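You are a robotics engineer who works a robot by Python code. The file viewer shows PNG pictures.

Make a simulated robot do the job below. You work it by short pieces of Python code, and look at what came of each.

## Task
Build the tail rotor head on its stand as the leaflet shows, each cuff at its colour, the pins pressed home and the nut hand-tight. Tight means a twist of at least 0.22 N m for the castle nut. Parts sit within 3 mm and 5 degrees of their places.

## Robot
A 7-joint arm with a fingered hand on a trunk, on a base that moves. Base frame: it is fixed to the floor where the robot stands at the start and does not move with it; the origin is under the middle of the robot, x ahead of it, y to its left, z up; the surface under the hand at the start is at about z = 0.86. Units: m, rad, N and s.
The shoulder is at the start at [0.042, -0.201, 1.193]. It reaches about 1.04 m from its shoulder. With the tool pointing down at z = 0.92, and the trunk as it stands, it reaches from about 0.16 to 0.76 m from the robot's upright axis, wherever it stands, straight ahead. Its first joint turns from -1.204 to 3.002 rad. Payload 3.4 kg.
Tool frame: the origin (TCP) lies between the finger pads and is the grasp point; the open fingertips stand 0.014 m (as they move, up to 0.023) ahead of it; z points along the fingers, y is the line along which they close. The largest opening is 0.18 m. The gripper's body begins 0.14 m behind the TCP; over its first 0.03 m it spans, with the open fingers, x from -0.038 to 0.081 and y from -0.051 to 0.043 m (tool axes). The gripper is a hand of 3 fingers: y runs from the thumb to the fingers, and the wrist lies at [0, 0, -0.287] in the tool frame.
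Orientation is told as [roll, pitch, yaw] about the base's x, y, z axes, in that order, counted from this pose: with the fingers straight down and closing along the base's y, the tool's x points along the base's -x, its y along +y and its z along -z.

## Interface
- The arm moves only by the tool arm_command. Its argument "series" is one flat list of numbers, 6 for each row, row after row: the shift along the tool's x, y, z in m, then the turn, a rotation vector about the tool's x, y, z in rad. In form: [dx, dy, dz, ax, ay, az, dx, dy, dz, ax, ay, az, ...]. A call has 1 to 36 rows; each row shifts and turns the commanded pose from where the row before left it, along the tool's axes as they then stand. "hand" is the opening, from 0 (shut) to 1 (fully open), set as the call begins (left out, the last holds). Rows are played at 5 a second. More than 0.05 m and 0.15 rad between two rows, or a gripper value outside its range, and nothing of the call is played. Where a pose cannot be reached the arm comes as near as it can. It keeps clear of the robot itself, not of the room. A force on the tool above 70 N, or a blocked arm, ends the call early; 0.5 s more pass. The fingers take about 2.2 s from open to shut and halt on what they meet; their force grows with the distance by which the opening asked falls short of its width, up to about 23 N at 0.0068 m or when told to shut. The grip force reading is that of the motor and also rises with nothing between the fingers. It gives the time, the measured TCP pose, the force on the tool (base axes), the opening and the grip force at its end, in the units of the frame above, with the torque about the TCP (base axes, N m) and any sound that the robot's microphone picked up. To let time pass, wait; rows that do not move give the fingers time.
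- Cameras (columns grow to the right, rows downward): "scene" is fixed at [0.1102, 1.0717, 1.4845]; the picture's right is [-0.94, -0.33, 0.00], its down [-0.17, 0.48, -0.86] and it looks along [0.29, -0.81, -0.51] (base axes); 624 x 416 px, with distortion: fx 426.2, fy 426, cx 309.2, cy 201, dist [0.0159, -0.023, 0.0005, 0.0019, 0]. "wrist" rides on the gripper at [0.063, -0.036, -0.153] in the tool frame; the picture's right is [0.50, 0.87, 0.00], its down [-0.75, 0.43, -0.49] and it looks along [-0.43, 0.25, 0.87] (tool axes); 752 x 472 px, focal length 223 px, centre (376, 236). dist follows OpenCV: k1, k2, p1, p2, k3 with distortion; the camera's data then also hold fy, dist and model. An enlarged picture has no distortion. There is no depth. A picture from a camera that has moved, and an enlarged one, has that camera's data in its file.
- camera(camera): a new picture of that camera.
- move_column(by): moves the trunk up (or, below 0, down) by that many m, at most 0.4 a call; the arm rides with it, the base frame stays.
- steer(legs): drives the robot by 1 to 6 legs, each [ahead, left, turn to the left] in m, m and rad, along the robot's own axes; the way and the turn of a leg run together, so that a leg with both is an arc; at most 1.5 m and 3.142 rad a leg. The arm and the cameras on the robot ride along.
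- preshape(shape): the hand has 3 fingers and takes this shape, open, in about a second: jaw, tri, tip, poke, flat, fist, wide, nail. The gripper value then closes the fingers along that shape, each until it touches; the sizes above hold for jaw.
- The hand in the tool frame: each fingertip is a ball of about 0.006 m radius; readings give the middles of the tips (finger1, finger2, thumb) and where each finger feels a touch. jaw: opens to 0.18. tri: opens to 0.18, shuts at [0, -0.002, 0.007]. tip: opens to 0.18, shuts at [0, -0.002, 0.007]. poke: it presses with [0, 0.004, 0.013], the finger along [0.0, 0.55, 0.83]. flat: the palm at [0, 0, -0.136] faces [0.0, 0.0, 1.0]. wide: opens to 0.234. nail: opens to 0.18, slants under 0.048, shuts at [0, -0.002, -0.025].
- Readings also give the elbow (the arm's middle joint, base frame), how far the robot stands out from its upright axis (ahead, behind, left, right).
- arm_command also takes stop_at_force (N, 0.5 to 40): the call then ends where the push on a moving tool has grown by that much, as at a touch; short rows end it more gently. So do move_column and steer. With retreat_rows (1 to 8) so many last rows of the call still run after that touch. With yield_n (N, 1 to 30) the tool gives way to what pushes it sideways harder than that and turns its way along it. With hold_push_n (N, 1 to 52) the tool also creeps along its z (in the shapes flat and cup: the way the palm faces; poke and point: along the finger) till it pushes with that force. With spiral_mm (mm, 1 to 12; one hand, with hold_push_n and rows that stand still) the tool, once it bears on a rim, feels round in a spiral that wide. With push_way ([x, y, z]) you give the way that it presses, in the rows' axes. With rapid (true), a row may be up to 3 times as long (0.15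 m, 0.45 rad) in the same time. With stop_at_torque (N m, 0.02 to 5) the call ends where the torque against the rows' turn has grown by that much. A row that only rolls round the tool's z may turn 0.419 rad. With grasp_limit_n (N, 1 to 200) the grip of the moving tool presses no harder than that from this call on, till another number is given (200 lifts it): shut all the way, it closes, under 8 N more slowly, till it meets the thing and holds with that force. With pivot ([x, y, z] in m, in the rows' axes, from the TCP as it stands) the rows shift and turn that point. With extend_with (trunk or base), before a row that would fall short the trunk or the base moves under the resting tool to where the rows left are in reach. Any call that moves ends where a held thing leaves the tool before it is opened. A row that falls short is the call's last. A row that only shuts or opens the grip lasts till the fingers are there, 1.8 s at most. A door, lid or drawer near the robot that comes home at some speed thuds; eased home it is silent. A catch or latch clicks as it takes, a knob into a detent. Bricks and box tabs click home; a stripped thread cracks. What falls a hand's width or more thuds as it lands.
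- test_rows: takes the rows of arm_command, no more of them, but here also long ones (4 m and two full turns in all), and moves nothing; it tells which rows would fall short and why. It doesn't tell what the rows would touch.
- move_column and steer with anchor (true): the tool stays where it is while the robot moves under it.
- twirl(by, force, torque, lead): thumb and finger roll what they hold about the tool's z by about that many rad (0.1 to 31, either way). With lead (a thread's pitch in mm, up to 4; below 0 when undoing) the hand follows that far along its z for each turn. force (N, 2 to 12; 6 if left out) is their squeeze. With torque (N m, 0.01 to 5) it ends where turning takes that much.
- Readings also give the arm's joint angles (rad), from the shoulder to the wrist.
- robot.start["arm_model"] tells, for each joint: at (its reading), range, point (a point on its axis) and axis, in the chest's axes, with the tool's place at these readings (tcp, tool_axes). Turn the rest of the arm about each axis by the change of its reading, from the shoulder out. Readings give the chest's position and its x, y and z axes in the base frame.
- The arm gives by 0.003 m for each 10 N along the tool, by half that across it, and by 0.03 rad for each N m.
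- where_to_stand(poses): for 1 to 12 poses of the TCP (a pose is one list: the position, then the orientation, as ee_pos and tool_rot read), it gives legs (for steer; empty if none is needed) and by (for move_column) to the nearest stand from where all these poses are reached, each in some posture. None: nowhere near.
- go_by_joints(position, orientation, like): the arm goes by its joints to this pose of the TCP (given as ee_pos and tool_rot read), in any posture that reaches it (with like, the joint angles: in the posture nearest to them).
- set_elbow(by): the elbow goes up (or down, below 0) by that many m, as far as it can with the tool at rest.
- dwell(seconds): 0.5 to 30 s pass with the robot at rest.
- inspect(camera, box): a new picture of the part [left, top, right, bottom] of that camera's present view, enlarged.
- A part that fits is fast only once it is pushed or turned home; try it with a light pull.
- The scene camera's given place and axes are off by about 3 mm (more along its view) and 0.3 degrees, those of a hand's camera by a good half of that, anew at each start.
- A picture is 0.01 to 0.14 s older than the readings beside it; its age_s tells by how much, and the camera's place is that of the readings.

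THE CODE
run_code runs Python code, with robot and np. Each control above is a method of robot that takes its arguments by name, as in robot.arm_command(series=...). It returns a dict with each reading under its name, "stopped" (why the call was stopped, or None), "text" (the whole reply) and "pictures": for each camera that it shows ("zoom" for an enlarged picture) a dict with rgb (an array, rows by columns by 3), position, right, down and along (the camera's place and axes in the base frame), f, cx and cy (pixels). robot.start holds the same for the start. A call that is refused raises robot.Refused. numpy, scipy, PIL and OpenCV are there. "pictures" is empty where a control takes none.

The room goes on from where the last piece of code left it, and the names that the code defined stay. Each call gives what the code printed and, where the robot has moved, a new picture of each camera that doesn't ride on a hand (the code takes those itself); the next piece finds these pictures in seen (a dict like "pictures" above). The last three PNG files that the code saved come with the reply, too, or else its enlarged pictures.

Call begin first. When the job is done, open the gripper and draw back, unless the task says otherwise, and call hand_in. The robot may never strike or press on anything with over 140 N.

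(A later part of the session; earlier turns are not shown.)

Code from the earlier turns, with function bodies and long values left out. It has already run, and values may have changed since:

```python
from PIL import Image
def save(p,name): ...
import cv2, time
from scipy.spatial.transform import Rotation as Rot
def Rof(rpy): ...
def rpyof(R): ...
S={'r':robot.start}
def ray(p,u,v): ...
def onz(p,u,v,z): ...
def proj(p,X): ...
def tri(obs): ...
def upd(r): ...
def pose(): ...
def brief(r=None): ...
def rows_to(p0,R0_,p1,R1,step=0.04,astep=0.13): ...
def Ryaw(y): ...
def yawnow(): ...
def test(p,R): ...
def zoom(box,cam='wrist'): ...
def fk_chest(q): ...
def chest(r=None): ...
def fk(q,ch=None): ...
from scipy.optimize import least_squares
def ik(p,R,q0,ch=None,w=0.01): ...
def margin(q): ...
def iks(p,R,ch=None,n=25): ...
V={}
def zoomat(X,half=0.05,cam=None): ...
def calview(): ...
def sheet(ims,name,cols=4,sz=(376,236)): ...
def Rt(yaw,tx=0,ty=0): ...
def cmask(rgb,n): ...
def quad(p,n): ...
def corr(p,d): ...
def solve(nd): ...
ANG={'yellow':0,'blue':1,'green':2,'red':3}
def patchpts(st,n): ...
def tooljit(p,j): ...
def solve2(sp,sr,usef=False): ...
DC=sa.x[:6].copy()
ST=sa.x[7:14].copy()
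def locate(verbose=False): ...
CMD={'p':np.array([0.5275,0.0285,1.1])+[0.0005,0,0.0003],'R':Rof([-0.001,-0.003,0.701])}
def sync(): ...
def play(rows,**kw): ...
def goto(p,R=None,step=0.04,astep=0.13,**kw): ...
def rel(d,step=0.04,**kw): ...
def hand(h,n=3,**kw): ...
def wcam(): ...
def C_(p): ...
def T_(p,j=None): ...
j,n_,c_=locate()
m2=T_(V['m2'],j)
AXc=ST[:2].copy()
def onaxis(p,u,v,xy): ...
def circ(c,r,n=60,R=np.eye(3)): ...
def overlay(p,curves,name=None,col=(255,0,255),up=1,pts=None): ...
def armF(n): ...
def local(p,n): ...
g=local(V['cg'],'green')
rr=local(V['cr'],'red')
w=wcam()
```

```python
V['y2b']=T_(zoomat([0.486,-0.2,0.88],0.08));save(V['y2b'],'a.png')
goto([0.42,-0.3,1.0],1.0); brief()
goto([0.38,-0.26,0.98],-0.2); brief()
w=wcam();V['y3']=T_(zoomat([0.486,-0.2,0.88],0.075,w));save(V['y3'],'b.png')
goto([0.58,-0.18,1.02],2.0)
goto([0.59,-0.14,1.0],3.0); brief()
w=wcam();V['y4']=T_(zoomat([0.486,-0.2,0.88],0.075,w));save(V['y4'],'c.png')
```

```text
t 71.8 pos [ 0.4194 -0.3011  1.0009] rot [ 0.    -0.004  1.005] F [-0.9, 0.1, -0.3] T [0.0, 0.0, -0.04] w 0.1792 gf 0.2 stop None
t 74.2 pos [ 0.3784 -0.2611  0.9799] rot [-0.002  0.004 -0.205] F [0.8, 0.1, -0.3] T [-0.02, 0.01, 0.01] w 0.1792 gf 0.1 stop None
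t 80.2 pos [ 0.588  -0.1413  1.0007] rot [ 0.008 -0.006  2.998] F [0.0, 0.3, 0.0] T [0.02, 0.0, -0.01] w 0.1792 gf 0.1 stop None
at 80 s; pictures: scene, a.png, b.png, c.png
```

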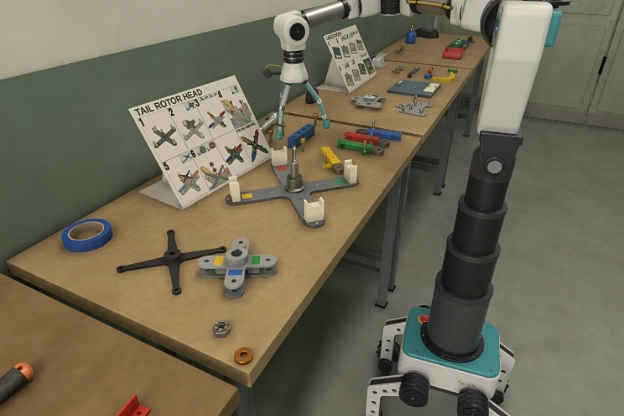

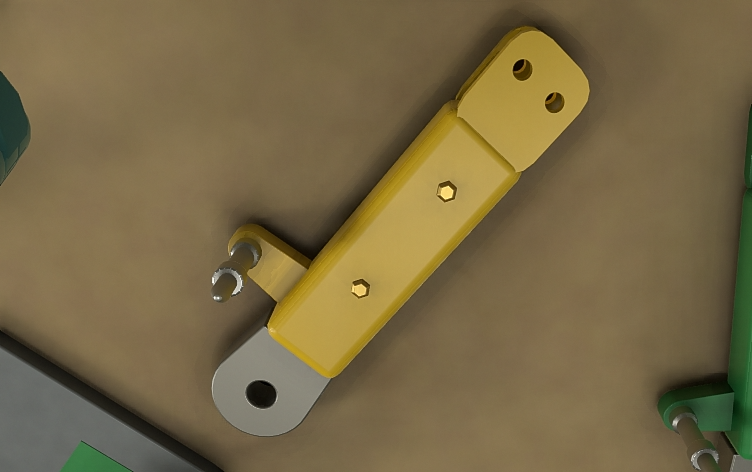

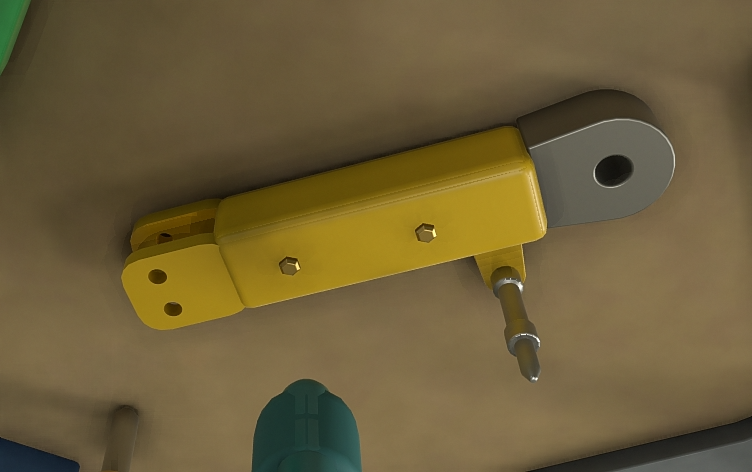

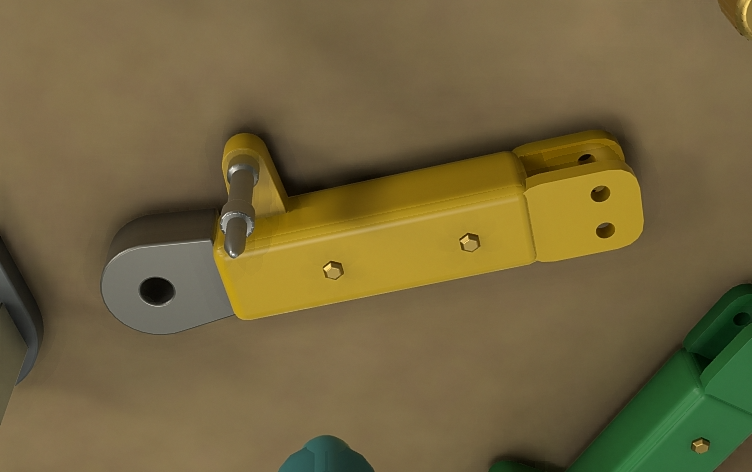

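```python
def bundle(views,obs,sp=0.0007,sr=0.0015,spx=1.0):
    # obs: name -> list of (view index,u,v)
    ks=list(obs);X0=np.array([tri([(views[i],u,v) for i,u,v in obs[k]])[0] for k in ks]);nv=len(views)
    def f(x):
        J=x[:nv*6].reshape(nv,6);X=x[nv*6:].reshape(-1,3);vs=[tooljit(v,j) for v,j in zip(views,J)]
        out=[(J/np.r_[[sp]*3,[sr]*3]).ravel()]
        for k,Xk in zip(ks,X):
            for i,u,v in obs[k]: out.append((proj(vs[i],Xk)[0]-[u,v])/spx)
        return np.concatenate(out)
    s=least_squares(f,np.r_[np.zeros(nv*6),X0.ravel()],x_scale=1e-3)
    J=s.x[:nv*6].reshape(nv,6)
    print('bundle rms px',np.sqrt(np.mean(s.fun[nv*6:]**2))*spx)
    return dict(zip(ks,s.x[nv*6:].reshape(-1,3))),[tooljit(v,j) for v,j in zip(views,J)]
vs=[V['y1'],V['y2b'],V['y3'],V['y4']]
Y,vs2=bundle(vs,dict(hole=[(0,578.5,431),(1,261,394.5),(2,613.5,171),(3,156,291)],s1=[(0,433,291),(1,360,289),(2,425.5,233),(3,333,270.5)],s2=[(0,308,162),(1,446.5,191.5),(2,289,266.5),(3,469.5,242.5)],hA=[(0,154.5,46),(1,521.5,69.5),(2,173,309),(3,600,193)],hB=[(1,553.5,102),(2,157.5,276),(3,604.5,230)],tip=[(1,218,298),(2,534,379),(3,233,255)],col=[(1,227.5,284),(2,523.5,346),(3,236,226)]))
ax=(Y['hA']+Y['hB'])/2-Y['hole'];ax[2]=0;ax/=np.linalg.norm(ax);Ry=Rot.from_euler('z',np.arctan2(ax[1],ax[0])).as_matrix();o=np.r_[Y['hole'][:2],0]
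print(o,np.arctan2(ax[1],ax[0]))
for k in Y: print(k,Ry.T@(Y[k]-o))
def L(X): return Ry.T@(X-o)
zt=Y['hole'][2]
for nm,i,u,v,z in [('lug end',1,227,428,zt),('lug side',1,246,339,zt),('lug side2',1,310,409,zt),('hole edge',1,276,394,zt),('end',1,563,49,Y['hA'][2]),('fork side',1,487,64,Y['hA'][2]),('fork side',1,561,134,Y['hA'][2]),('body start',1,300,357,zt+0.002),('body end',1,488,146,zt+0.002)]:
    print(nm,L(onz(vs2[i],u,v,z)))
# bottom edge of lug: side plane
def onplane(p,u,v,X0,nrm):
    oo,d=ray(p,u,v);return oo+d*np.dot(X0-oo,nrm)/np.dot(d,nrm)
for nm,i,u,v,t in [('lug top',2,560,136,-.016),('lug bot',2,548,106,-.016),('body bot',2,400,152,-.016),('lug top',3,180,243,.016),('lug bot',3,180,212,.016),('fork bot',3,560,134,.015),('fork top',3,570,173,.015)]:
    print(nm,L(onplane(vs2[i],u,v,o+Ry@[0,t,0],Ry[:,1])))
```

```text
bundle rms px 0.38324644021311677
[ 0.4387 -0.1401  0.    ] -0.9537495548828212
hole [0.     0.     0.8763]
s1 [ 0.0603 -0.0001  0.8843]
s2 [ 0.1045 -0.0001  0.884 ]
hA [0.1469 0.007  0.8817]
hB [ 0.1468 -0.007   0.8817]
tip [0.0401 0.0359 0.9174]
col [0.0401 0.0358 0.9035]
lug end [-0.0207  0.001   0.8763]
lug side [0.0149 0.0173 0.8763]
lug side2 [ 0.0074 -0.0179  0.8763]
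hole edge [ 0.004  -0.0044  0.8763]
end [0.1593 0.0018 0.8817]
fork side [0.1409 0.0161 0.8817]
fork side [ 0.1419 -0.0155  0.8817]
body start [ 0.0233 -0.0015  0.8783]
body end [ 0.1235 -0.0014  0.8783]
lug top [ 0.0132 -0.016   0.8744]
lug bot [ 0.0129 -0.016   0.856 ]
body bot [ 0.0622 -0.016   0.8604]
lug top [0.0133 0.016  0.8753]
lug bot [0.011  0.016  0.8563]
fork bot [0.1407 0.015  0.8559]
fork top [0.139  0.015  0.8796]
at 80 s; pictures: none, as the robot has not moved
```

```python
CUFF=dict(hole=[0,0,0.0163],s1=[0.0603,0,0.024],s2=[0.1045,0,0.024],hA=[0.147,0.007,0.0217],hB=[0.147,-0.007,0.0217],tip=[0.040,0.036,0.0574],col=[0.04,0.036,0.0435])
CP={'yellow':(o[:2].copy(),np.arctan2(ax[1],ax[0]))}
goto([0.58,-0.25,1.03],2.0)
goto([0.62,-0.36,1.03],1.2); brief()
w=wcam();save(w,'a.png');V['pa']=T_(w)
goto([0.58,-0.33,1.0],0.0); brief()
w=wcam();save(w,'b.png');V['pb']=T_(w)
V['pin1']=T_(zoomat([0.615,-0.255,0.88],0.03,w));save(V['pin1'],'c.png')
```

```text
cmd/meas differ [-0.0031 -0.0011  0.0053] [-0.0074 -0.0025 -0.004 ]
t 85.0 pos [ 0.6169 -0.3611  1.0353] rot [-0.005  0.006  1.196] F [-0.1, -1.0, -0.3] T [0.04, 0.04, 0.0] w 0.1792 gf 0.1 stop None
t 87.6 pos [ 0.581  -0.3304  0.9981] rot [0.    0.006 0.002] F [-0.2, 0.0, 0.7] T [-0.01, -0.01, 0.05] w 0.1792 gf 0.1 stop None
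at 88 s; pictures: scene, a.png, b.png, c.png
```

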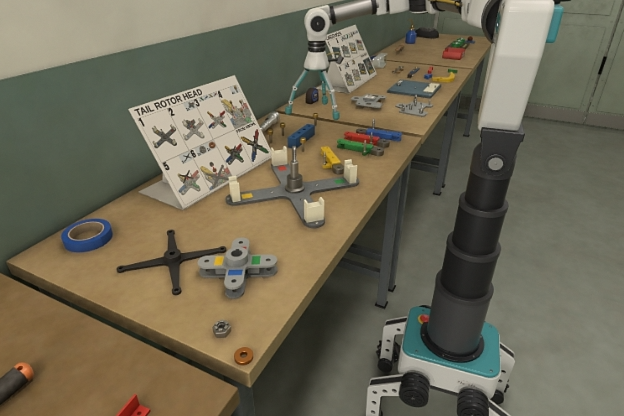

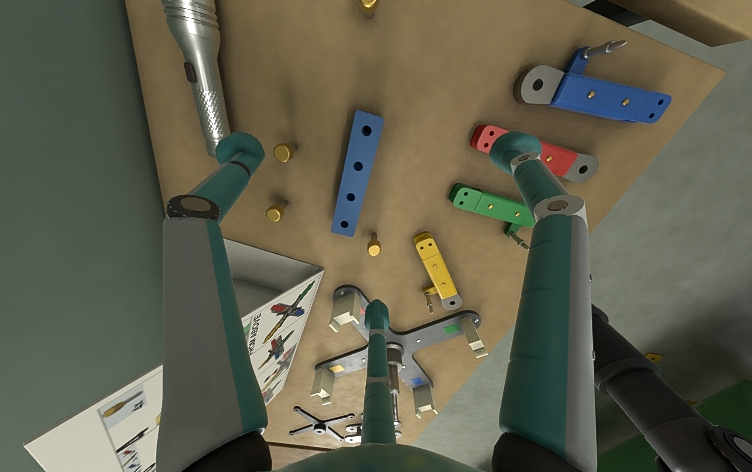

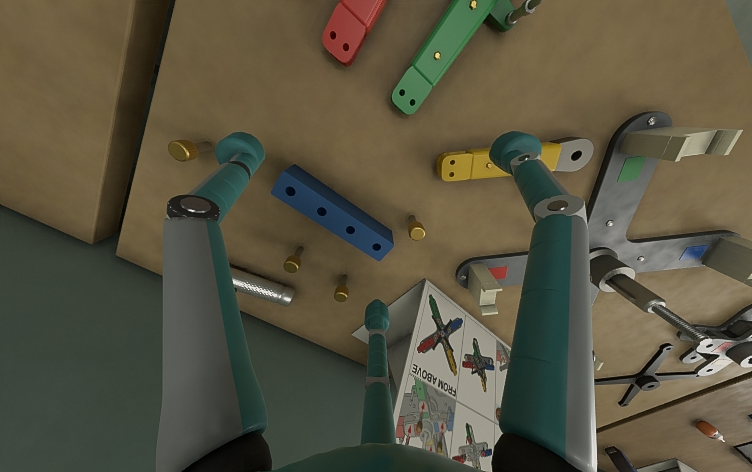

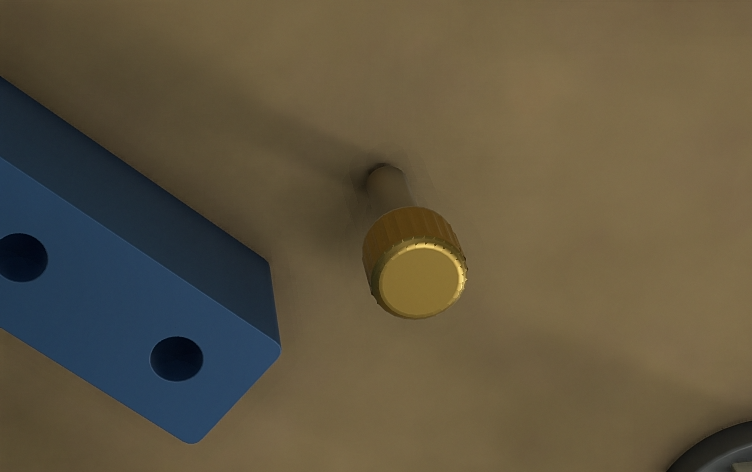

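```python
print(S['r']['text'])
PIN={}
for k,a,b in [('p1',(374.5,250),(417,233)),('p2',(274,214.5),(341,296)),('p3',(283,153),(290.5,266.5))]:
    X,e=tri([(V['pa'],*a),(V['pb'],*b)]);PIN[k]=X;print(k,X,e)
zt=np.mean([x[2] for x in PIN.values()])
PIN['p4']=onz(V['pb'],179,150,zt);print(PIN['p4'])
p=V['pin1'];X=onz(p,419,281,zt);print(X,'r',48*np.dot(X-p['position'],p['along'])/p['f'])
print(onaxis(p,385,180,X[:2]),onaxis(p,410,250,X[:2]))
print([onz(V['pb'],u,v,0.89) for u,v in [(272,195),(287,172),(394,243),(380,261)]])
print('torch',onz(V['pa'],215,150,0.875),onz(V['pa'],190,10,0.875))
print('leaflet corners',tri([(V['pa'],324,269),(V['pb'],427,280)]),tri([(V['pa'],23,445),(T_(V['s1']),1,275)]),tri([(T_(V['s2']),397,437),(T_(V['s1']),277,433)]))
```

```text
t: 87.6
ee_pos: [0.581, -0.3304, 0.9981]
tool_rot: [0.0, 0.006, 0.002]
force: [-0.2, 0.0, 0.7]
ft_torque: [-0.01, -0.01, 0.05]
grip_width: 0.1792
gripper_force: 0.1
shape: jaw
fingertips: [[0.0833, 0.0477, 0.0071], [-0.0831, 0.0476, 0.0071], [0.0, -0.0964, 0.0068]]
joint angles: [1.67, 0.934, -1.887, 1.365, -1.468, 1.354, 1.979]
elbow: [0.2717, -0.4907, 1.3651]
joints allow a turn about the tool's z of: [1.047, -4.887]
trunk travel left (down, up): [-0.45, 0.092]
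robot x, y, heading: [-0.0022, -0.0005, 0.001]
stands out: [0.674, 0.256, 0.238, 0.575]
chest position: [0.0061, -0.0073, 1.3503]
chest axes: [[1.0, 0.0, -0.0071], [0.0, 1.0, 0.0052], [0.0071, -0.0052, 1.0]]
p1 [ 0.6054 -0.2562  0.9101] [0.39, 0.39]
p2 [ 0.7489 -0.2911  0.9065] [0.48, 0.48]
p3 [ 0.7319 -0.3739  0.9087] [0.04, 0.04]
[ 0.6474 -0.5222  0.9084]
[ 0.6069 -0.2548  0.9084] r 0.009955507771235864
(np.float64(0.8576817541388578), np.float64(0.0002800845234106831), np.float64(0.00024068105175515704)) (np.float64(0.8946275914876063), np.float64(0.0003662249718899505), np.float64(0.00021642147839932166))
[array([ 0.6567, -0.4302,  0.89  ]), array([ 0.6213, -0.4236,  0.89  ]), array([ 0.6407, -0.2658,  0.89  ]), array([ 0.6759, -0.2672,  0.89  ])]
torch [ 0.8326 -0.3578  0.875 ] [ 0.831  -0.4946  0.875 ]
leaflet corners (array([ 0.6866, -0.1705,  0.8621]), [1.09, 1.09]) (array([ 0.8314, -0.208 ,  1.1247]), [0.57, 0.57]) (array([0.935, 0.199, 1.123]), [0.15, 0.15])
at 88 s; pictures: none, as the robot has not moved
```

```python
goto([0.5,-0.25,1.13],0.6); brief()
c,C=chest();q=np.array(S['r']['joint angles'])
for by in (0.35,0.45,0.52):
  for p in ([0.5275,0.0285,0.95],[0.5275,0.0285,1.1],[0.51,0.42,0.9],[0.67,0.435,0.88],[0.46,0.59,0.87],[0.39,0.63,0.87],[0.39,0.63,1.05]):
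    ch=(c+[by*0.125,by,0],C)
    qq,e=ik(np.array(p),Ryaw(1.5),q,ch);print(by,p,qq.round(2),round(e,3),margin(qq).min().round(2))
```

```text
t 89.1 pos [ 0.5003 -0.2497  1.1295] rot [ 0.001 -0.002  0.599] F [-0.5, 0.1, 0.2] T [-0.05, -0.02, 0.02] w 0.1792 gf 0.0 stop None
0.35 [0.5275, 0.0285, 0.95] [ 1.35  1.13 -1.57  1.69 -1.69  1.38  0.64] 0.0 0.62
0.35 [0.5275, 0.0285, 1.1] [ 1.76  1.16 -1.71  1.73 -1.5   1.59  0.64] 0.0 0.42
0.35 [0.51, 0.42, 0.9] [ 1.4   0.25 -1.77  1.48 -1.72  1.32  1.33] 0.0 0.65
0.35 [0.67, 0.435, 0.88] [ 1.33  0.   -1.65  0.72 -1.68  1.33  0.81] 0.0 0.4
0.35 [0.46, 0.59, 0.87] [ 1.27 -0.17 -1.71  1.14 -1.81  1.37  1.43] 0.0 0.23
0.35 [0.39, 0.63, 0.87] [ 1.23 -0.27 -1.71  1.2  -1.87  1.41  1.58] 0.0 0.14
0.35 [0.39, 0.63, 1.05] [ 1.68 -0.26 -1.72  1.33 -1.43  1.42  1.65] 0.0 0.14
0.45 [0.5275, 0.0285, 0.95] [ 1.24  1.29 -1.45  1.61 -1.67  1.37  0.39] 0.0 0.63
0.45 [0.5275, 0.0285, 1.1] [ 1.69  1.32 -1.62  1.65 -1.54  1.63  0.4 ] 0.0 0.37
0.45 [0.51, 0.42, 0.9] [ 1.39  0.51 -1.75  1.68 -1.77  1.32  1.28] 0.0 0.69
0.45 [0.67, 0.435, 0.88] [ 1.35  0.27 -1.68  1.01 -1.67  1.31  0.83] 0.0 0.68
0.45 [0.46, 0.59, 0.87] [ 1.33  0.09 -1.77  1.47 -1.8   1.33  1.51] 0.0 0.49
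0.45 [0.39, 0.63, 0.87] [ 1.29 -0.02 -1.78  1.55 -1.85  1.37  1.7 ] 0.0 0.38
0.45 [0.39, 0.63, 1.05] [ 1.74 -0.02 -1.77  1.68 -1.42  1.36  1.74] 0.0 0.38
0.52 [0.5275, 0.0285, 0.95] [ 1.16  1.37 -1.37  1.51 -1.64  1.36  0.21] 0.0 0.64
0.52 [0.5275, 0.0285, 1.1] [ 1.63  1.4  -1.54  1.55 -1.56  1.66  0.22] 0.0 0.35
0.52 [0.51, 0.42, 0.9] [ 1.36  0.7  -1.72  1.78 -1.8   1.33  1.2 ] 0.0 0.68
0.52 [0.67, 0.435, 0.88] [ 1.35  0.44 -1.68  1.14 -1.68  1.3   0.8 ] 0.0 0.71
0.52 [0.46, 0.59, 0.87] [ 1.34  0.27 -1.79  1.66 -1.83  1.31  1.52] 0.0 0.67
0.52 [0.39, 0.63, 0.87] [ 1.32  0.15 -1.82  1.75 -1.88  1.34  1.73] 0.0 0.55
0.52 [0.39, 0.63, 1.05] [ 1.76  0.15 -1.79  1.88 -1.45  1.34  1.76] 0.0 0.55
at 89 s; pictures: scene
```

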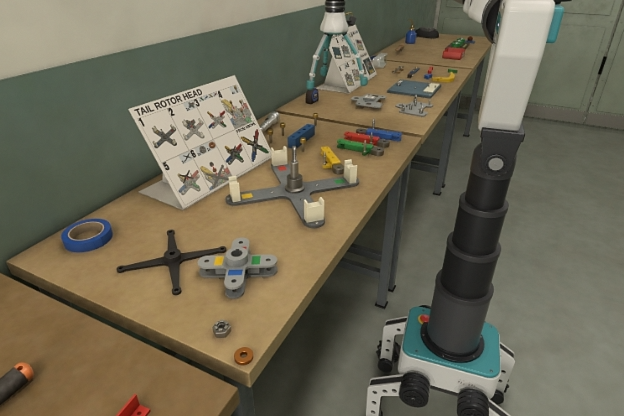

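```python
r=upd(robot.steer(legs=[[0.03,0.38,0]]));print(r['text']);sync()
goto([0.5275,0.0285,1.1],0.7);brief()
j,n_,c_=locate();print(j*1000,n_,c_)
goto([0.5275,0.0285,1.08],1.5);brief()
j,n_,c_=locate();print(j*1000,n_,c_)
```

```text
t: 92.3
ee_pos: [0.5301, 0.1246, 1.1288]
tool_rot: [0.008, -0.002, 0.605]
force: [0.0, -0.1, 0.3]
ft_torque: [0.06, -0.03, 0.0]
grip_width: 0.1792
gripper_force: 0.1
shape: jaw
fingertips: [[0.0833, 0.0477, 0.0071], [-0.0831, 0.0476, 0.0071], [0.0, -0.0964, 0.0068]]
joint angles: [1.852, 0.991, -1.77, 1.712, -1.415, 1.583, 1.674]
elbow: [0.2805, -0.127, 1.4084]
trunk travel left (down, up): [-0.456, 0.086]
robot x, y, heading: [0.0324, 0.3794, -0.003]
stands out: [0.592, 0.263, 0.25, 0.591]
chest position: [0.0339, 0.3705, 1.35]
chest axes: [[1.0, -0.0002, -0.0065], [0.0003, 1.0, 0.0059], [0.0065, -0.0059, 1.0]]
cmd/meas differ [ 0.0007 -0.0052 -0.0038] [ 0.0002  0.0028 -0.004 ]
t 94.2 pos [0.5282 0.0233 1.0962] rot [0.002 0.002 0.696] F [1.1, 0.9, 0.1] T [0.01, 0.0, 0.0] w 0.1792 gf 0.0 stop None
[0.3873 0.3148 0.2378 1.5338 1.113  0.3779] 4 3.6019143500272075
cmd/meas differ [0.0002 0.0065 0.0038] [-0.0051 -0.0007  0.003 ]
t 97.1 pos [0.5277 0.035  1.0838] rot [-0.001  0.005  1.503] F [0.0, -0.8, 0.2] T [-0.02, 0.0, 0.01] w 0.1792 gf 0.0 stop None
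[ 0.0059  0.4344  0.3356 -0.4682 -2.121   0.5204] 4 2.49194797326886
at 97 s; pictures: scene, 288_zoom.png, 289_zoom.png, 290_zoom.png
```

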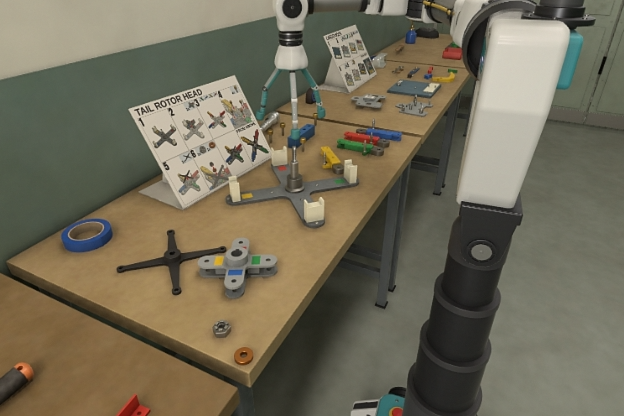

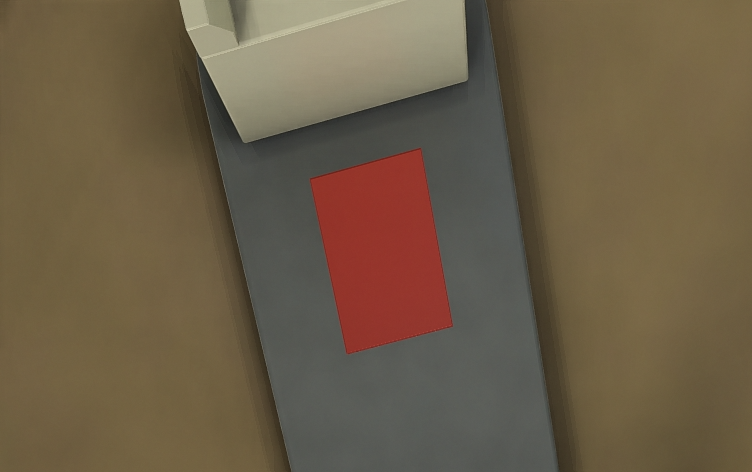

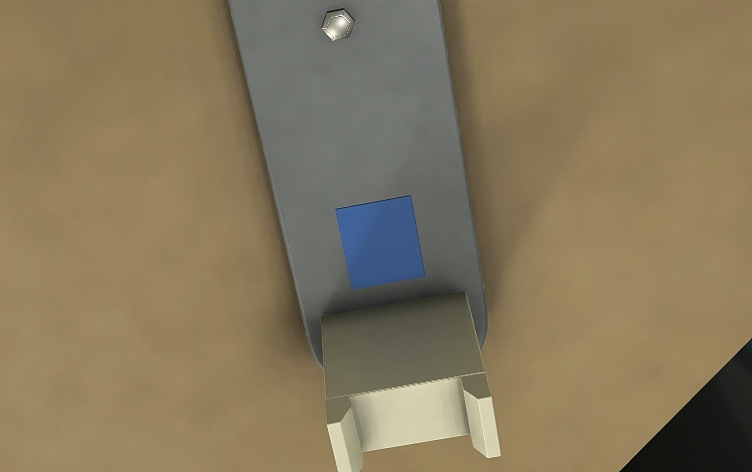

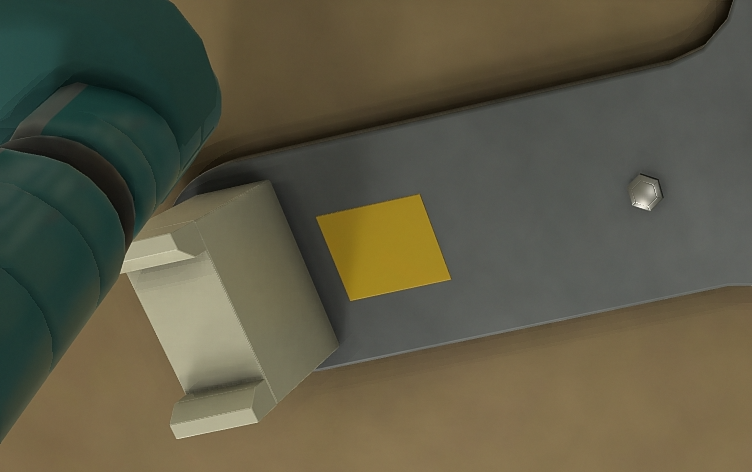

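```python
def play(rows,**kw):
    r=None
    for i in range(0,len(rows),36):
        ch=rows[i:i+36]
        r=upd(robot.arm_command(series=[float(x) for row in ch for x in row],**kw))
        for row in ch:
            CMD['p']=CMD['p']+CMD['R']@np.array(row[:3]);CMD['R']=CMD['R']@Rot.from_rotvec(row[3:]).as_matrix()
        if r['stopped'] or any(k in kw for k in('hold_push_n','yield_n','pivot')): sync()
        if r['stopped']: print('STOPPED:',r['stopped']); break
    return r
def err():
    P,R=pose();return np.r_[(P-CMD['p']),Rot.from_matrix(R@CMD['R'].T).as_rotvec()]*1000
def rep(): print(S['r']['t'],err().round(1),S['r']['chest position'],S['r']['chest axes'][2],S['r']['robot x, y, heading'],S['r']['joint angles'])
for k in range(2): play([[0]*6]*3);rep()
for tp,yw in [([0.5275,0.2,1.1],1.0),([0.5275,0.4,1.08],1.0),([0.5275,0.0285,1.1],0.7),([0.5275,0.0285,1.08],1.5),([0.51,0.42,1.08],1.5)]:
    goto(tp,yw);rep()
    play([[0]*6]*3);rep()
```

```text
97.8 [-0.5  0.1  0.1  2.  -0.1 -0. ] [0.0343, 0.3706, 1.354] [0.0061, -0.0055, 1.0] [0.0305, 0.3773, -0.001] [1.749, 1.157, -1.744, 1.684, -1.513, 1.552, 0.588]
98.5 [-0.4  0.1  0.1  2.  -0.1 -0. ] [0.0343, 0.3706, 1.354] [0.0061, -0.0055, 1.0] [0.0305, 0.3774, -0.001] [1.749, 1.157, -1.744, 1.684, -1.513, 1.552, 0.588]
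100.1 [ 0.1  1.7  0.3 -0.5 -4.4 -1. ] [0.0341, 0.3739, 1.3427] [0.0076, -0.0034, 1.0] [0.0306, 0.3774, -0.001] [1.775, 0.85, -1.716, 1.747, -1.449, 1.552, 1.459]
100.7 [ 0.   0.2  0.8  3.4 -5.8 -0. ] [0.0348, 0.372, 1.3425] [0.0077, -0.0045, 1.0] [0.0305, 0.3773, -0.001] [1.773, 0.85, -1.716, 1.747, -1.449, 1.55, 1.456]
103.2 [ 0.1 -0.4 -0.6  1.7 -1.1 -0. ] [0.0341, 0.3748, 1.3413] [0.0081, -0.0029, 1.0] [0.0305, 0.3774, -0.001] [1.716, 0.38, -1.696, 1.566, -1.445, 1.497, 1.744]
103.8 [ 0.2 -0.4 -0.8  1.7 -1.1 -0. ] [0.0342, 0.375, 1.3413] [0.0081, -0.0028, 1.0] [0.0305, 0.3774, -0.001] [1.716, 0.382, -1.696, 1.566, -1.445, 1.497, 1.744]
106.4 [ 0.8  0.8 -1.3  6.  -4.1  1. ] [0.0337, 0.3693, 1.3475] [0.0066, -0.0062, 1.0] [0.0303, 0.3773, -0.001] [1.756, 1.168, -1.7, 1.674, -1.501, 1.595, 1.372]
107.5 [ 0.9  0.9 -1.8  1.7 -5.1  1. ] [0.0334, 0.3697, 1.3491] [0.0066, -0.0055, 1.0] [0.0305, 0.3773, -0.001] [1.756, 1.168, -1.702, 1.674, -1.503, 1.595, 1.372]
109.4 [-1.4  0.5 -0.1  2.3  4.8  1. ] [0.0345, 0.3707, 1.347] [0.0069, -0.0056, 1.0] [0.0305, 0.3774, -0.001] [1.74, 1.168, -1.724, 1.672, -1.51, 1.566, 0.569]
110.0 [-1.6  0.4 -0.   4.3  4.7 -1. ] [0.0344, 0.3707, 1.347] [0.0068, -0.0056, 1.0] [0.0305, 0.3774, -0.001] [1.74, 1.168, -1.724, 1.672, -1.508, 1.566, 0.571]
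113.4 [-0.3  4.9 -0.8  2.1  0.9  0. ] [0.0357, 0.3754, 1.3442] [0.0079, -0.0023, 1.0] [0.0305, 0.3776, -0.001] [1.723, 0.337, -1.703, 1.59, -1.438, 1.484, 1.311]
114.7 [ 0.3  1.   0.2  2.9 -1.2 -0. ] [0.0349, 0.375, 1.3438] [0.0078, -0.0025, 1.0] [0.0305, 0.3773, -0.001] [1.723, 0.342, -1.703, 1.593, -1.44, 1.484, 1.309]
at 115 s; pictures: scene
```

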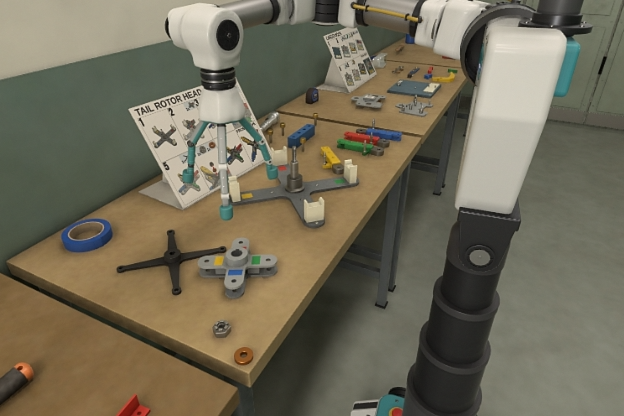

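```python
def goto(p,R=None,step=0.035,astep=0.13,settle=3,**kw):
    if R is None: R=CMD['R']
    elif np.isscalar(R): R=Ryaw(R)
    r=play(rows_to(CMD['p'],CMD['R'],np.array(p,float),R,step,astep),**kw)
    if settle and not r['stopped']:
        kw={k:v for k,v in kw.items() if k in('hand',)}
        r=play([[0]*6]*settle,**kw)
    e=err()
    if np.linalg.norm(e[:3])>4 or np.linalg.norm(e[3:])>20: print('cmd/meas differ',e.round(1))
    return r
HUB0=np.array([0.513,0.42,0.89])
goto([0.51,0.42,0.99],1.5);rep()
w=wcam();save(w,'a.png');V['h1']=T_(zoomat(HUB0,0.085,w));save(V['h1'],'b.png')
goto([0.42,0.36,0.98],0.2);rep()
V['h2']=T_(zoomat(HUB0,0.07));save(V['h2'],'c.png')
```

```text
116.5 [-1.5  0.1 -1.8  1.9 -1.1 -0. ] [0.0349, 0.375, 1.3438] [0.0078, -0.0026, 1.0] [0.0305, 0.3774, -0.001] [1.599, 0.33, -1.775, 1.581, -1.557, 1.374, 1.319]
119.6 [-0.6 -0.8  1.   5.1  0.   1. ] [0.0344, 0.3746, 1.3599] [0.0061, -0.0031, 1.0] [0.0305, 0.3774, -0.001] [1.566, 0.513, -1.803, 1.93, -1.665, 1.353, 2.798]
at 120 s; pictures: scene, a.png, b.png, c.png
```

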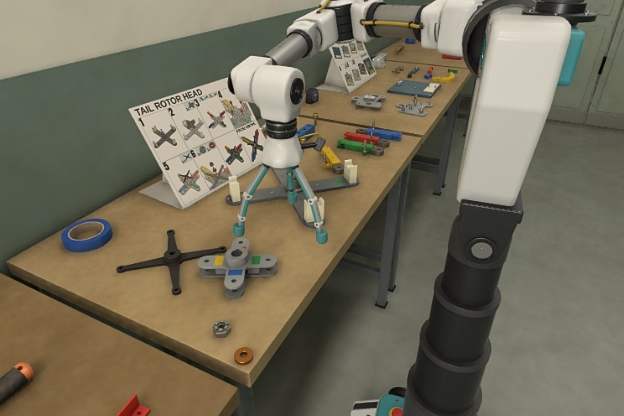

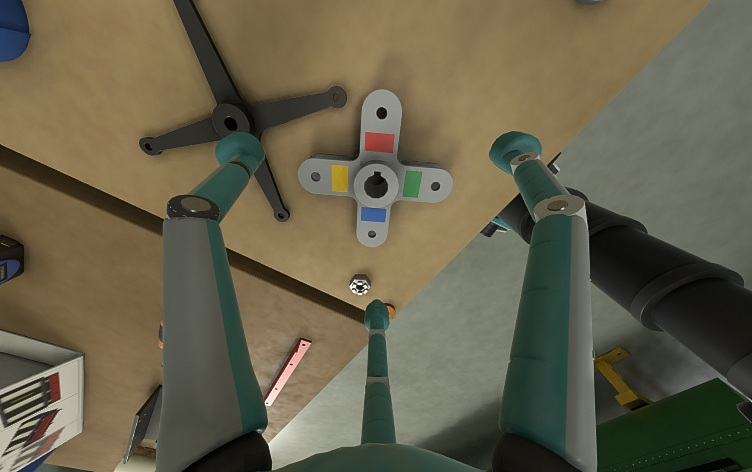

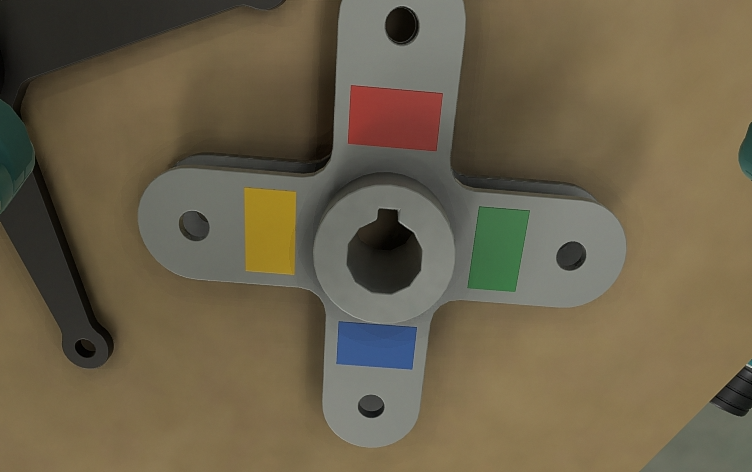

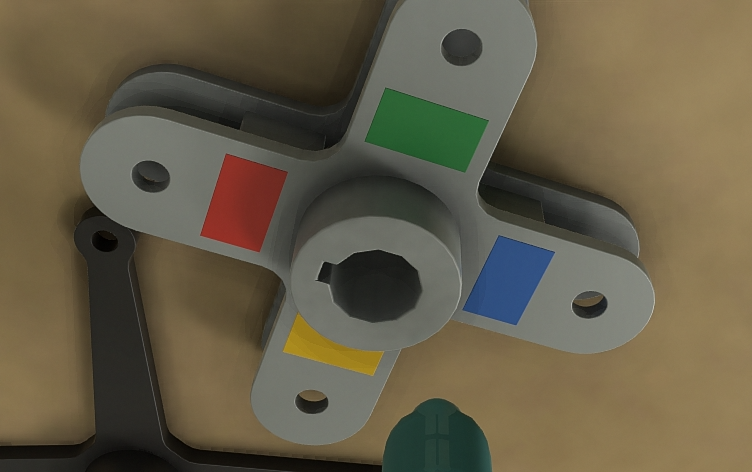

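```python
goto([0.56,0.48,1.0],2.2)
goto([0.60,0.46,0.99],3.0);rep()
w=wcam();V['h3']=T_(zoomat(HUB0,0.085,w));save(V['h3'],'a.png')
goto([0.64,0.44,0.99],1.8)
w=wcam();V['sp1']=T_(zoomat([0.672,0.435,0.87],0.125,w));save(V['sp1'],'b.png')
goto([0.44,0.58,0.97],1.2)
w=wcam();V['n1']=T_(zoomat([0.428,0.61,0.87],0.04,w));save(V['n1'],'c.png')
```

```text
126.8 [ 0.4 -0.1 -1.  -2.3 -1.7  2. ] [0.0355, 0.3753, 1.3585] [0.0067, -0.002, 1.0] [0.0305, 0.3774, -0.001] [1.525, 0.154, -1.719, 1.155, -1.559, 1.41, -0.428]
at 133 s; pictures: scene, a.png, b.png, c.png
```

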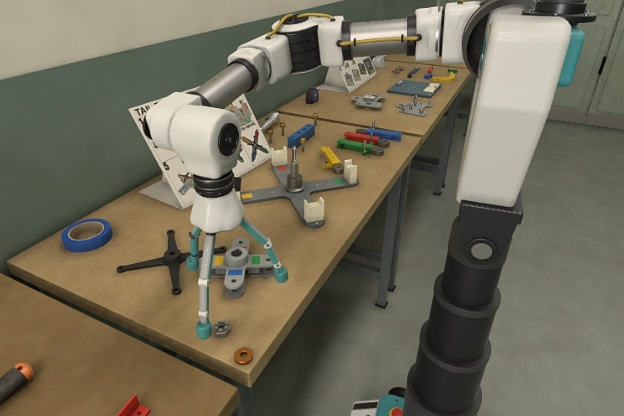

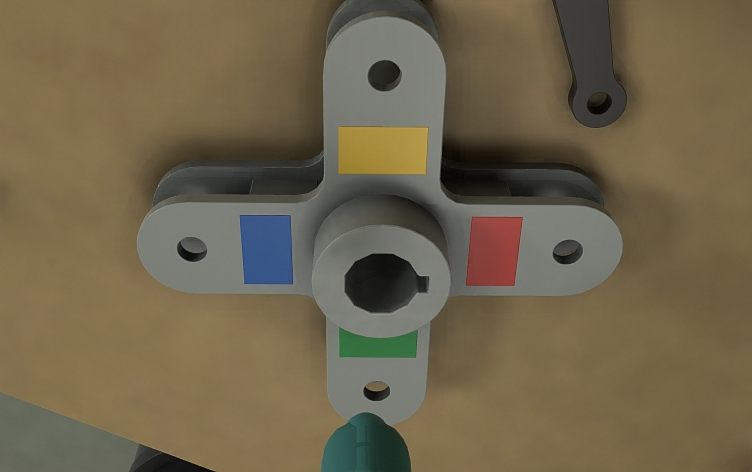

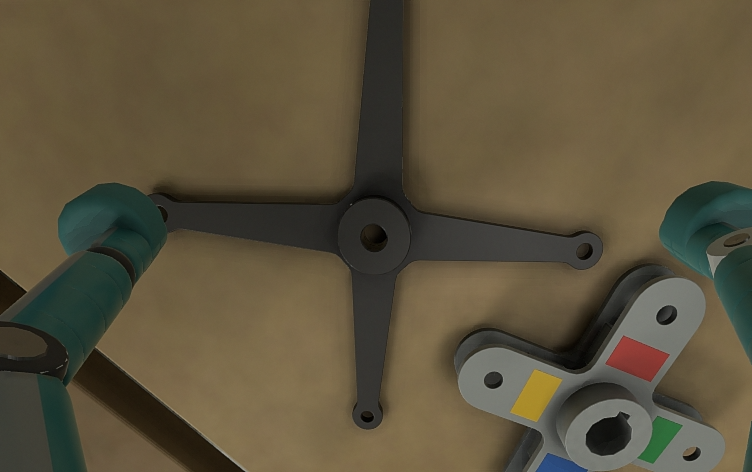

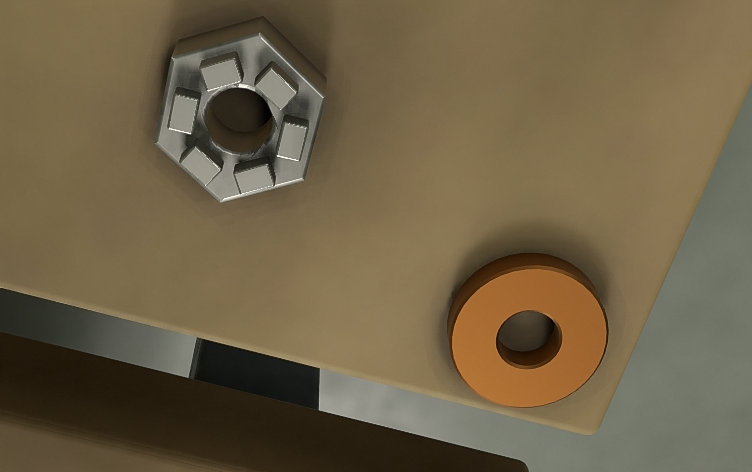

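```python
vs=[V['h1'],V['h2'],V['h3'],V['sp1']]
H,hv=bundle(vs,dict(red=[(0,401.5,25.5),(1,150.5,176),(2,567.5,251.5),(3,666.5,314.5)],yellow=[(0,194,226),(1,311.5,401.5),(2,384.5,75.5),(3,493,380)],green=[(0,571,256),(1,461.5,47),(2,376.5,391),(3,691.5,454)],blue=[(0,371,406),(1,589.5,304.5),(2,192,249)],boss=[(0,384.5,255),(1,376.5,285),(2,381,282.5)],
 r1=[(0,351,85.5),(1,201,235),(2,523,217)],r2=[(0,443,93.5),(1,226,154),(2,515,286)],r3=[(0,437,150.5),(1,288,172),(2,467,285.5)],r4=[(0,349,143.5),(1,262,252),(2,472,216.5)]))
hc=np.mean([H[n] for n in ANG],0);hth=np.arctan2(*(H['yellow']-H['green'])[1::-1]);hth2=np.arctan2(*(H['blue']-H['red'])[1::-1])-np.pi/2
print(hc,hth,hth2);hth=(hth+hth2)/2
Rh=Rot.from_euler('z',hth).as_matrix();oh=np.r_[hc[:2],0]
def L(X): return Rh.T@(X-oh)
for k in H: print(k,L(H[k]))
zb=H['boss'][2];zt=hc[2]
for nm,i,u,v,z in [('boss r',0,314,255,zb),('boss r',0,455,255,zb),('bore',0,347,255,zb),('bore',0,422,257,zb),('key',0,378,209,zb),('key',0,398,210,zb),('end',0,138,220,zt),('side',0,230,169,zt),('side',0,230,282,zt),('hole',0,178,226,zt)]: print(nm,L(onz(hv[i],u,v,z)))
hw=0.0195
for nm,i,u,v,ax_,t in [('top',2,250,203,0,hw),('top under',2,250,195.5,0,hw),('bot top',2,250,168,0,hw),('bot bot',2,250,160.5,0,hw),('block',2,252,180,0,0.016),('block',2,510,185,0,0.016)]:
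    print(nm,L(onplane(hv[i],u,v,oh+Rh[:,ax_]*t,Rh[:,ax_])))
```

```text
bundle rms px 0.3954147485161607
[0.5116 0.4187 0.8908] 0.3698059198267149 0.3704645642600377
red [ 0.0001 -0.0682  0.8906]
yellow [0.0681 0.     0.8909]
green [-0.0682  0.0001  0.8907]
blue [0.     0.0681 0.8909]
boss [-0.     -0.0001  0.9101]
r1 [ 0.0149 -0.05    0.8912]
r2 [-0.0151 -0.05    0.8916]
r3 [-0.0151 -0.0323  0.8914]
r4 [ 0.0147 -0.0318  0.8911]
boss r [0.0236 0.0014 0.9101]
boss r [-0.0236 -0.0024  0.9101]
bore [0.0125 0.0005 0.9101]
bore [-0.0126 -0.0009  0.9101]
key [ 0.0033 -0.0156  0.9101]
key [-0.0032 -0.0158  0.9101]
end [ 0.0879 -0.0004  0.8908]
side [ 0.0548 -0.0205  0.8908]
side [0.0559 0.02   0.8908]
hole [0.0738 0.0006 0.8908]
top [0.0195 0.0461 0.8908]
top under [0.0195 0.0467 0.8856]
bot top [0.0195 0.0491 0.8652]
bot bot [0.0195 0.0498 0.8593]
block [0.016  0.0482 0.8682]
block [ 0.016  -0.0486  0.8704]
at 133 s; pictures: none, as the robot has not moved
```

```python
HUB=dict(c=hc.copy(),th=hth)
goto([0.46,0.52,1.0],1.2,hand=0.4)
goto([hc[0],hc[1],0.94],1.2,hand=0.4);rep();brief();print(S['r']['fingertips'])
def hubpts(n,rad=0.041,la=0.018,lb=0.03):
    a=ANG[n]*np.pi/2;e=np.array([np.cos(a),np.sin(a),0]);t=np.array([-np.sin(a),np.cos(a),0]);c0=rad*e+[0,0,0.0003]
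    return c0,np.array([c0+sa*la/2*e+sb*lb/2*t for sa in(-1,1) for sb in (-1,1)])
def hubcurves(c,R):
    out=[circ([0,0,0.0193],0.0236),circ([0,0,0.0193],0.0125)]
    for n in ANG:
        c0,cs=hubpts(n);out.append(cs[[0,1,3,2,0]]);out.append(circ(c0/0.041*0.0681*[1,1,0],0.005))
    return [c+x@R.T for x in out]
w=wcam();z=T_(zoomat(hc,0.09,w))
overlay(z,hubcurves(hc,Rh),'a.png');save(w,'b.png')
```

```text
137.4 [ 0.7 -0.1 -1.4  1.7 -3.9 -1. ] [0.036, 0.3743, 1.3573] [0.0065, -0.0024, 1.0] [0.0305, 0.3774, -0.001] [1.471, 0.323, -1.773, 1.527, -1.667, 1.332, 1.599]
t 137.4 pos [0.5123 0.4186 0.9386] rot [-0.003 -0.003  1.199] F [-0.6, 0.5, 0.4] T [-0.01, 0.0, -0.01] w 0.0713 gf 0.1 stop None
[[0.037, 0.0208, 0.0061], [-0.0374, 0.021, 0.0074], [-0.0001, -0.0425, 0.0071]]
at 137 s; pictures: scene, a.png, b.png
```

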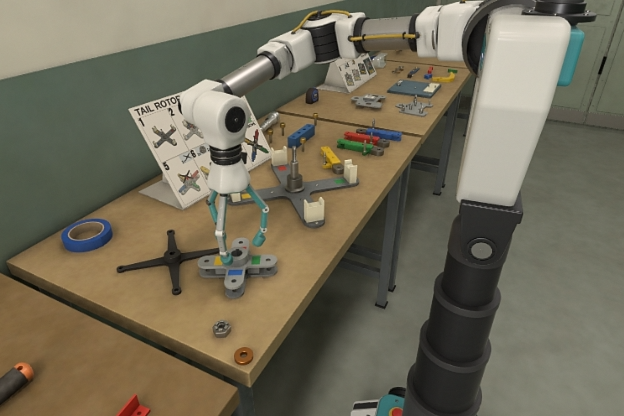

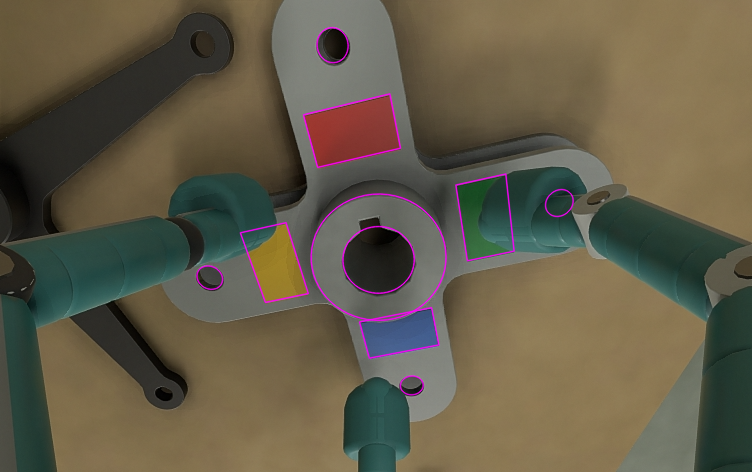

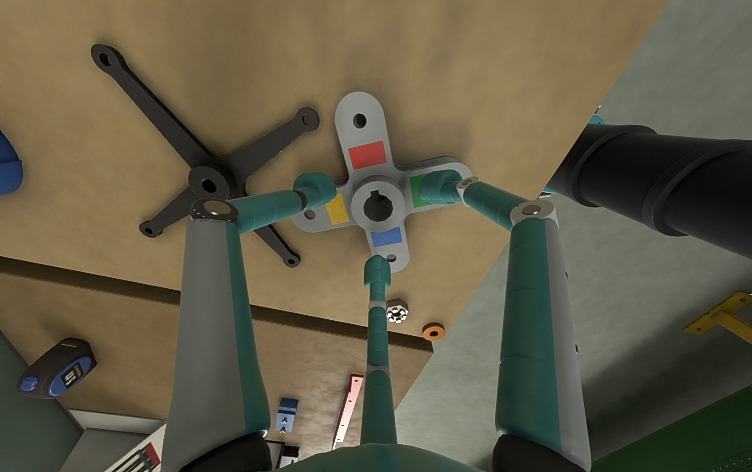

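```python
goto([hc[0],hc[1],0.915],1.2,step=0.01);rep()
r=goto([hc[0],hc[1],0.899],1.2,step=0.002,stop_at_force=3,settle=0);print(r['text'])
```

```text
139.7 [ 0.3  0.8 -2.   1.7 -3.9 -1. ] [0.036, 0.3742, 1.3573] [0.0064, -0.0025, 1.0] [0.0305, 0.3774, -0.001] [1.436, 0.311, -1.789, 1.501, -1.695, 1.302, 1.593]
STOPPED: stopped in row 7: the force on the tool changed by as much as was asked; the commanded pose now lies on the row's line, as far along as the tool got
t: 141.6
ee_pos: [0.5125, 0.4194, 0.9067]
tool_rot: [-0.003, -0.001, 1.199]
force: [0.2, 0.2, -0.1]
ft_torque: [-0.02, -0.01, -0.01]
grip_width: 0.0717
gripper_force: 0.1
shape: jaw
fingertips: [[0.0367, 0.0223, 0.0072], [-0.0374, 0.021, 0.0074], [-0.0001, -0.0425, 0.0071]]
touch: [[0.0374, 0.0208, 0.0151], -, -]
joint angles: [1.426, 0.309, -1.792, 1.489, -1.7, 1.295, 1.587]
elbow: [0.4222, 0.0906, 1.2983]
joints allow a turn about the tool's z of: [1.396, -4.538]
trunk travel left (down, up): [-0.465, 0.077]
robot x, y, heading: [0.0304, 0.3774, -0.001]
stands out: [0.594, 0.263, 0.25, 0.367]
chest position: [0.0357, 0.3742, 1.3573]
chest axes: [[1.0, -0.0003, -0.0063], [0.0003, 1.0, 0.0025], [0.0063, -0.0025, 1.0]]
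stopped in row 7: the force on the tool changed by as much as was asked; the commanded pose now lies on the row's line, as far along as the tool got
at 142 s; pictures: scene
```

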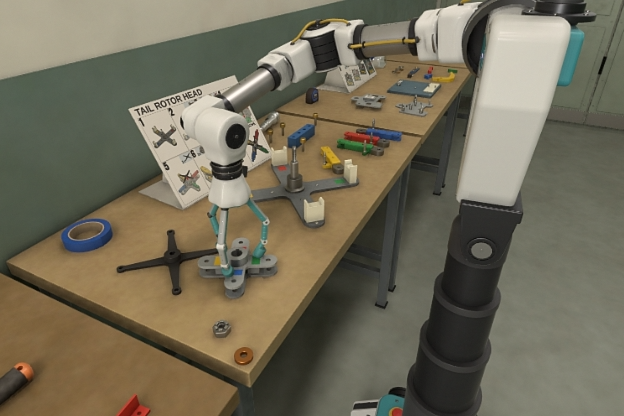

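```python
def touch(p,f=3,step=0.002,**kw):
    p0=CMD['p'].copy();R=CMD['R'].copy();p=np.array(p,float)
    r=play(rows_to(p0,R,p,R,step,0.13),stop_at_force=f,**kw)
    if r['stopped']:
        d=(p-p0)/np.linalg.norm(p-p0);CMD['p']=p0+d*np.dot(pose()[0]-p0,d);CMD['R']=R
    return r
def feel():
    r=S['r'];print('t',r['t'],'pos',np.array(r['ee_pos']),'rot',r['tool_rot'],'F',r.get('mean force',r['force']),'T',r['ft_torque'],'w',r['grip_width'],'gf',r['gripper_force'],'\n   tips',r['fingertips'],'\n   touch',r.get('touch'),r.get('sound',''))
CMD['p']=np.array([hc[0],hc[1],0.9067]);CMD['R']=Ryaw(1.2)
goto([hc[0],hc[1],0.9092],step=0.003);feel()
hand(0.31,4);feel()
hand(0.15,8);feel();print(S['r'].keys())
goto([hc[0],hc[1],0.93],step=0.005,settle=5);feel()
w=wcam();z=T_(zoomat(hc+[0,0,0.02],0.09,w))
overlay(z,hubcurves(hc+[0,0,0.0208],Rh),'a.png')
```

```text
t 142.9 pos [0.5126 0.4187 0.91  ] rot [-0.003, -0.003, 1.199] F [-0.13, -0.07, 0.2] T [0.05, 0.0, 0.0] w 0.0716 gf 0.1 
   tips [[0.037, 0.0211, 0.0068], [-0.0374, 0.021, 0.0074], [-0.0001, -0.0425, 0.0071]] 
   touch None 
t 144.5 pos [0.5125 0.4187 0.91  ] rot [-0.003, -0.003, 1.199] F [-0.2, 0.09, 0.06] T [0.01, 0.01, -0.01] w 0.0552 gf 0.0 
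   tips [[0.0303, 0.0169, 0.0071], [-0.0292, 0.0176, 0.0076], [-0.0002, -0.0336, 0.0071]] 
   touch None 
t 147.3 pos [0.5131 0.418  0.9077] rot [0.0, -0.002, 1.199] F [0.11, -0.3, 0.13] T [0.0, 0.08, 0.02] w 0.0444 gf 22.8 
   tips [[0.0249, 0.0152, 0.0066], [-0.0215, 0.0129, 0.0056], [0.0006, -0.0263, 0.0061]] 
   touch [[0.0218, 0.0133, 0.0078], [-0.0201, 0.0111, 0.0058], [0.0003, -0.0232, 0.0059]] 
dict_keys(['stopped', 'text', 't', 'ee_pos', 'tool_rot', 'force', 'mean force', 'ft_torque', 'grip_width', 'gripper_force', 'shape', 'fingertips', 'touch', 'joint angles', 'elbow', "joints allow a turn about the tool's z of", 'trunk travel left (down, up)', 'robot x, y, heading', 'stands out', 'chest position', 'chest axes', 'pictures'])
t 150.0 pos [0.5121 0.4192 0.931 ] rot [-0.002, -0.003, 1.199] F [0.1, -0.08, -6.86] T [0.02, -0.03, 0.0] w 0.0444 gf 22.6 
   tips [[0.0252, 0.0136, 0.0066], [-0.0215, 0.0129, 0.0056], [0.0006, -0.0263, 0.0061]] 
   touch [[0.0216, 0.0121, 0.0066], [-0.0194, 0.0109, 0.0051], [0.0007, -0.0234, 0.0063]]
at 150 s; pictures: scene, a.png
```

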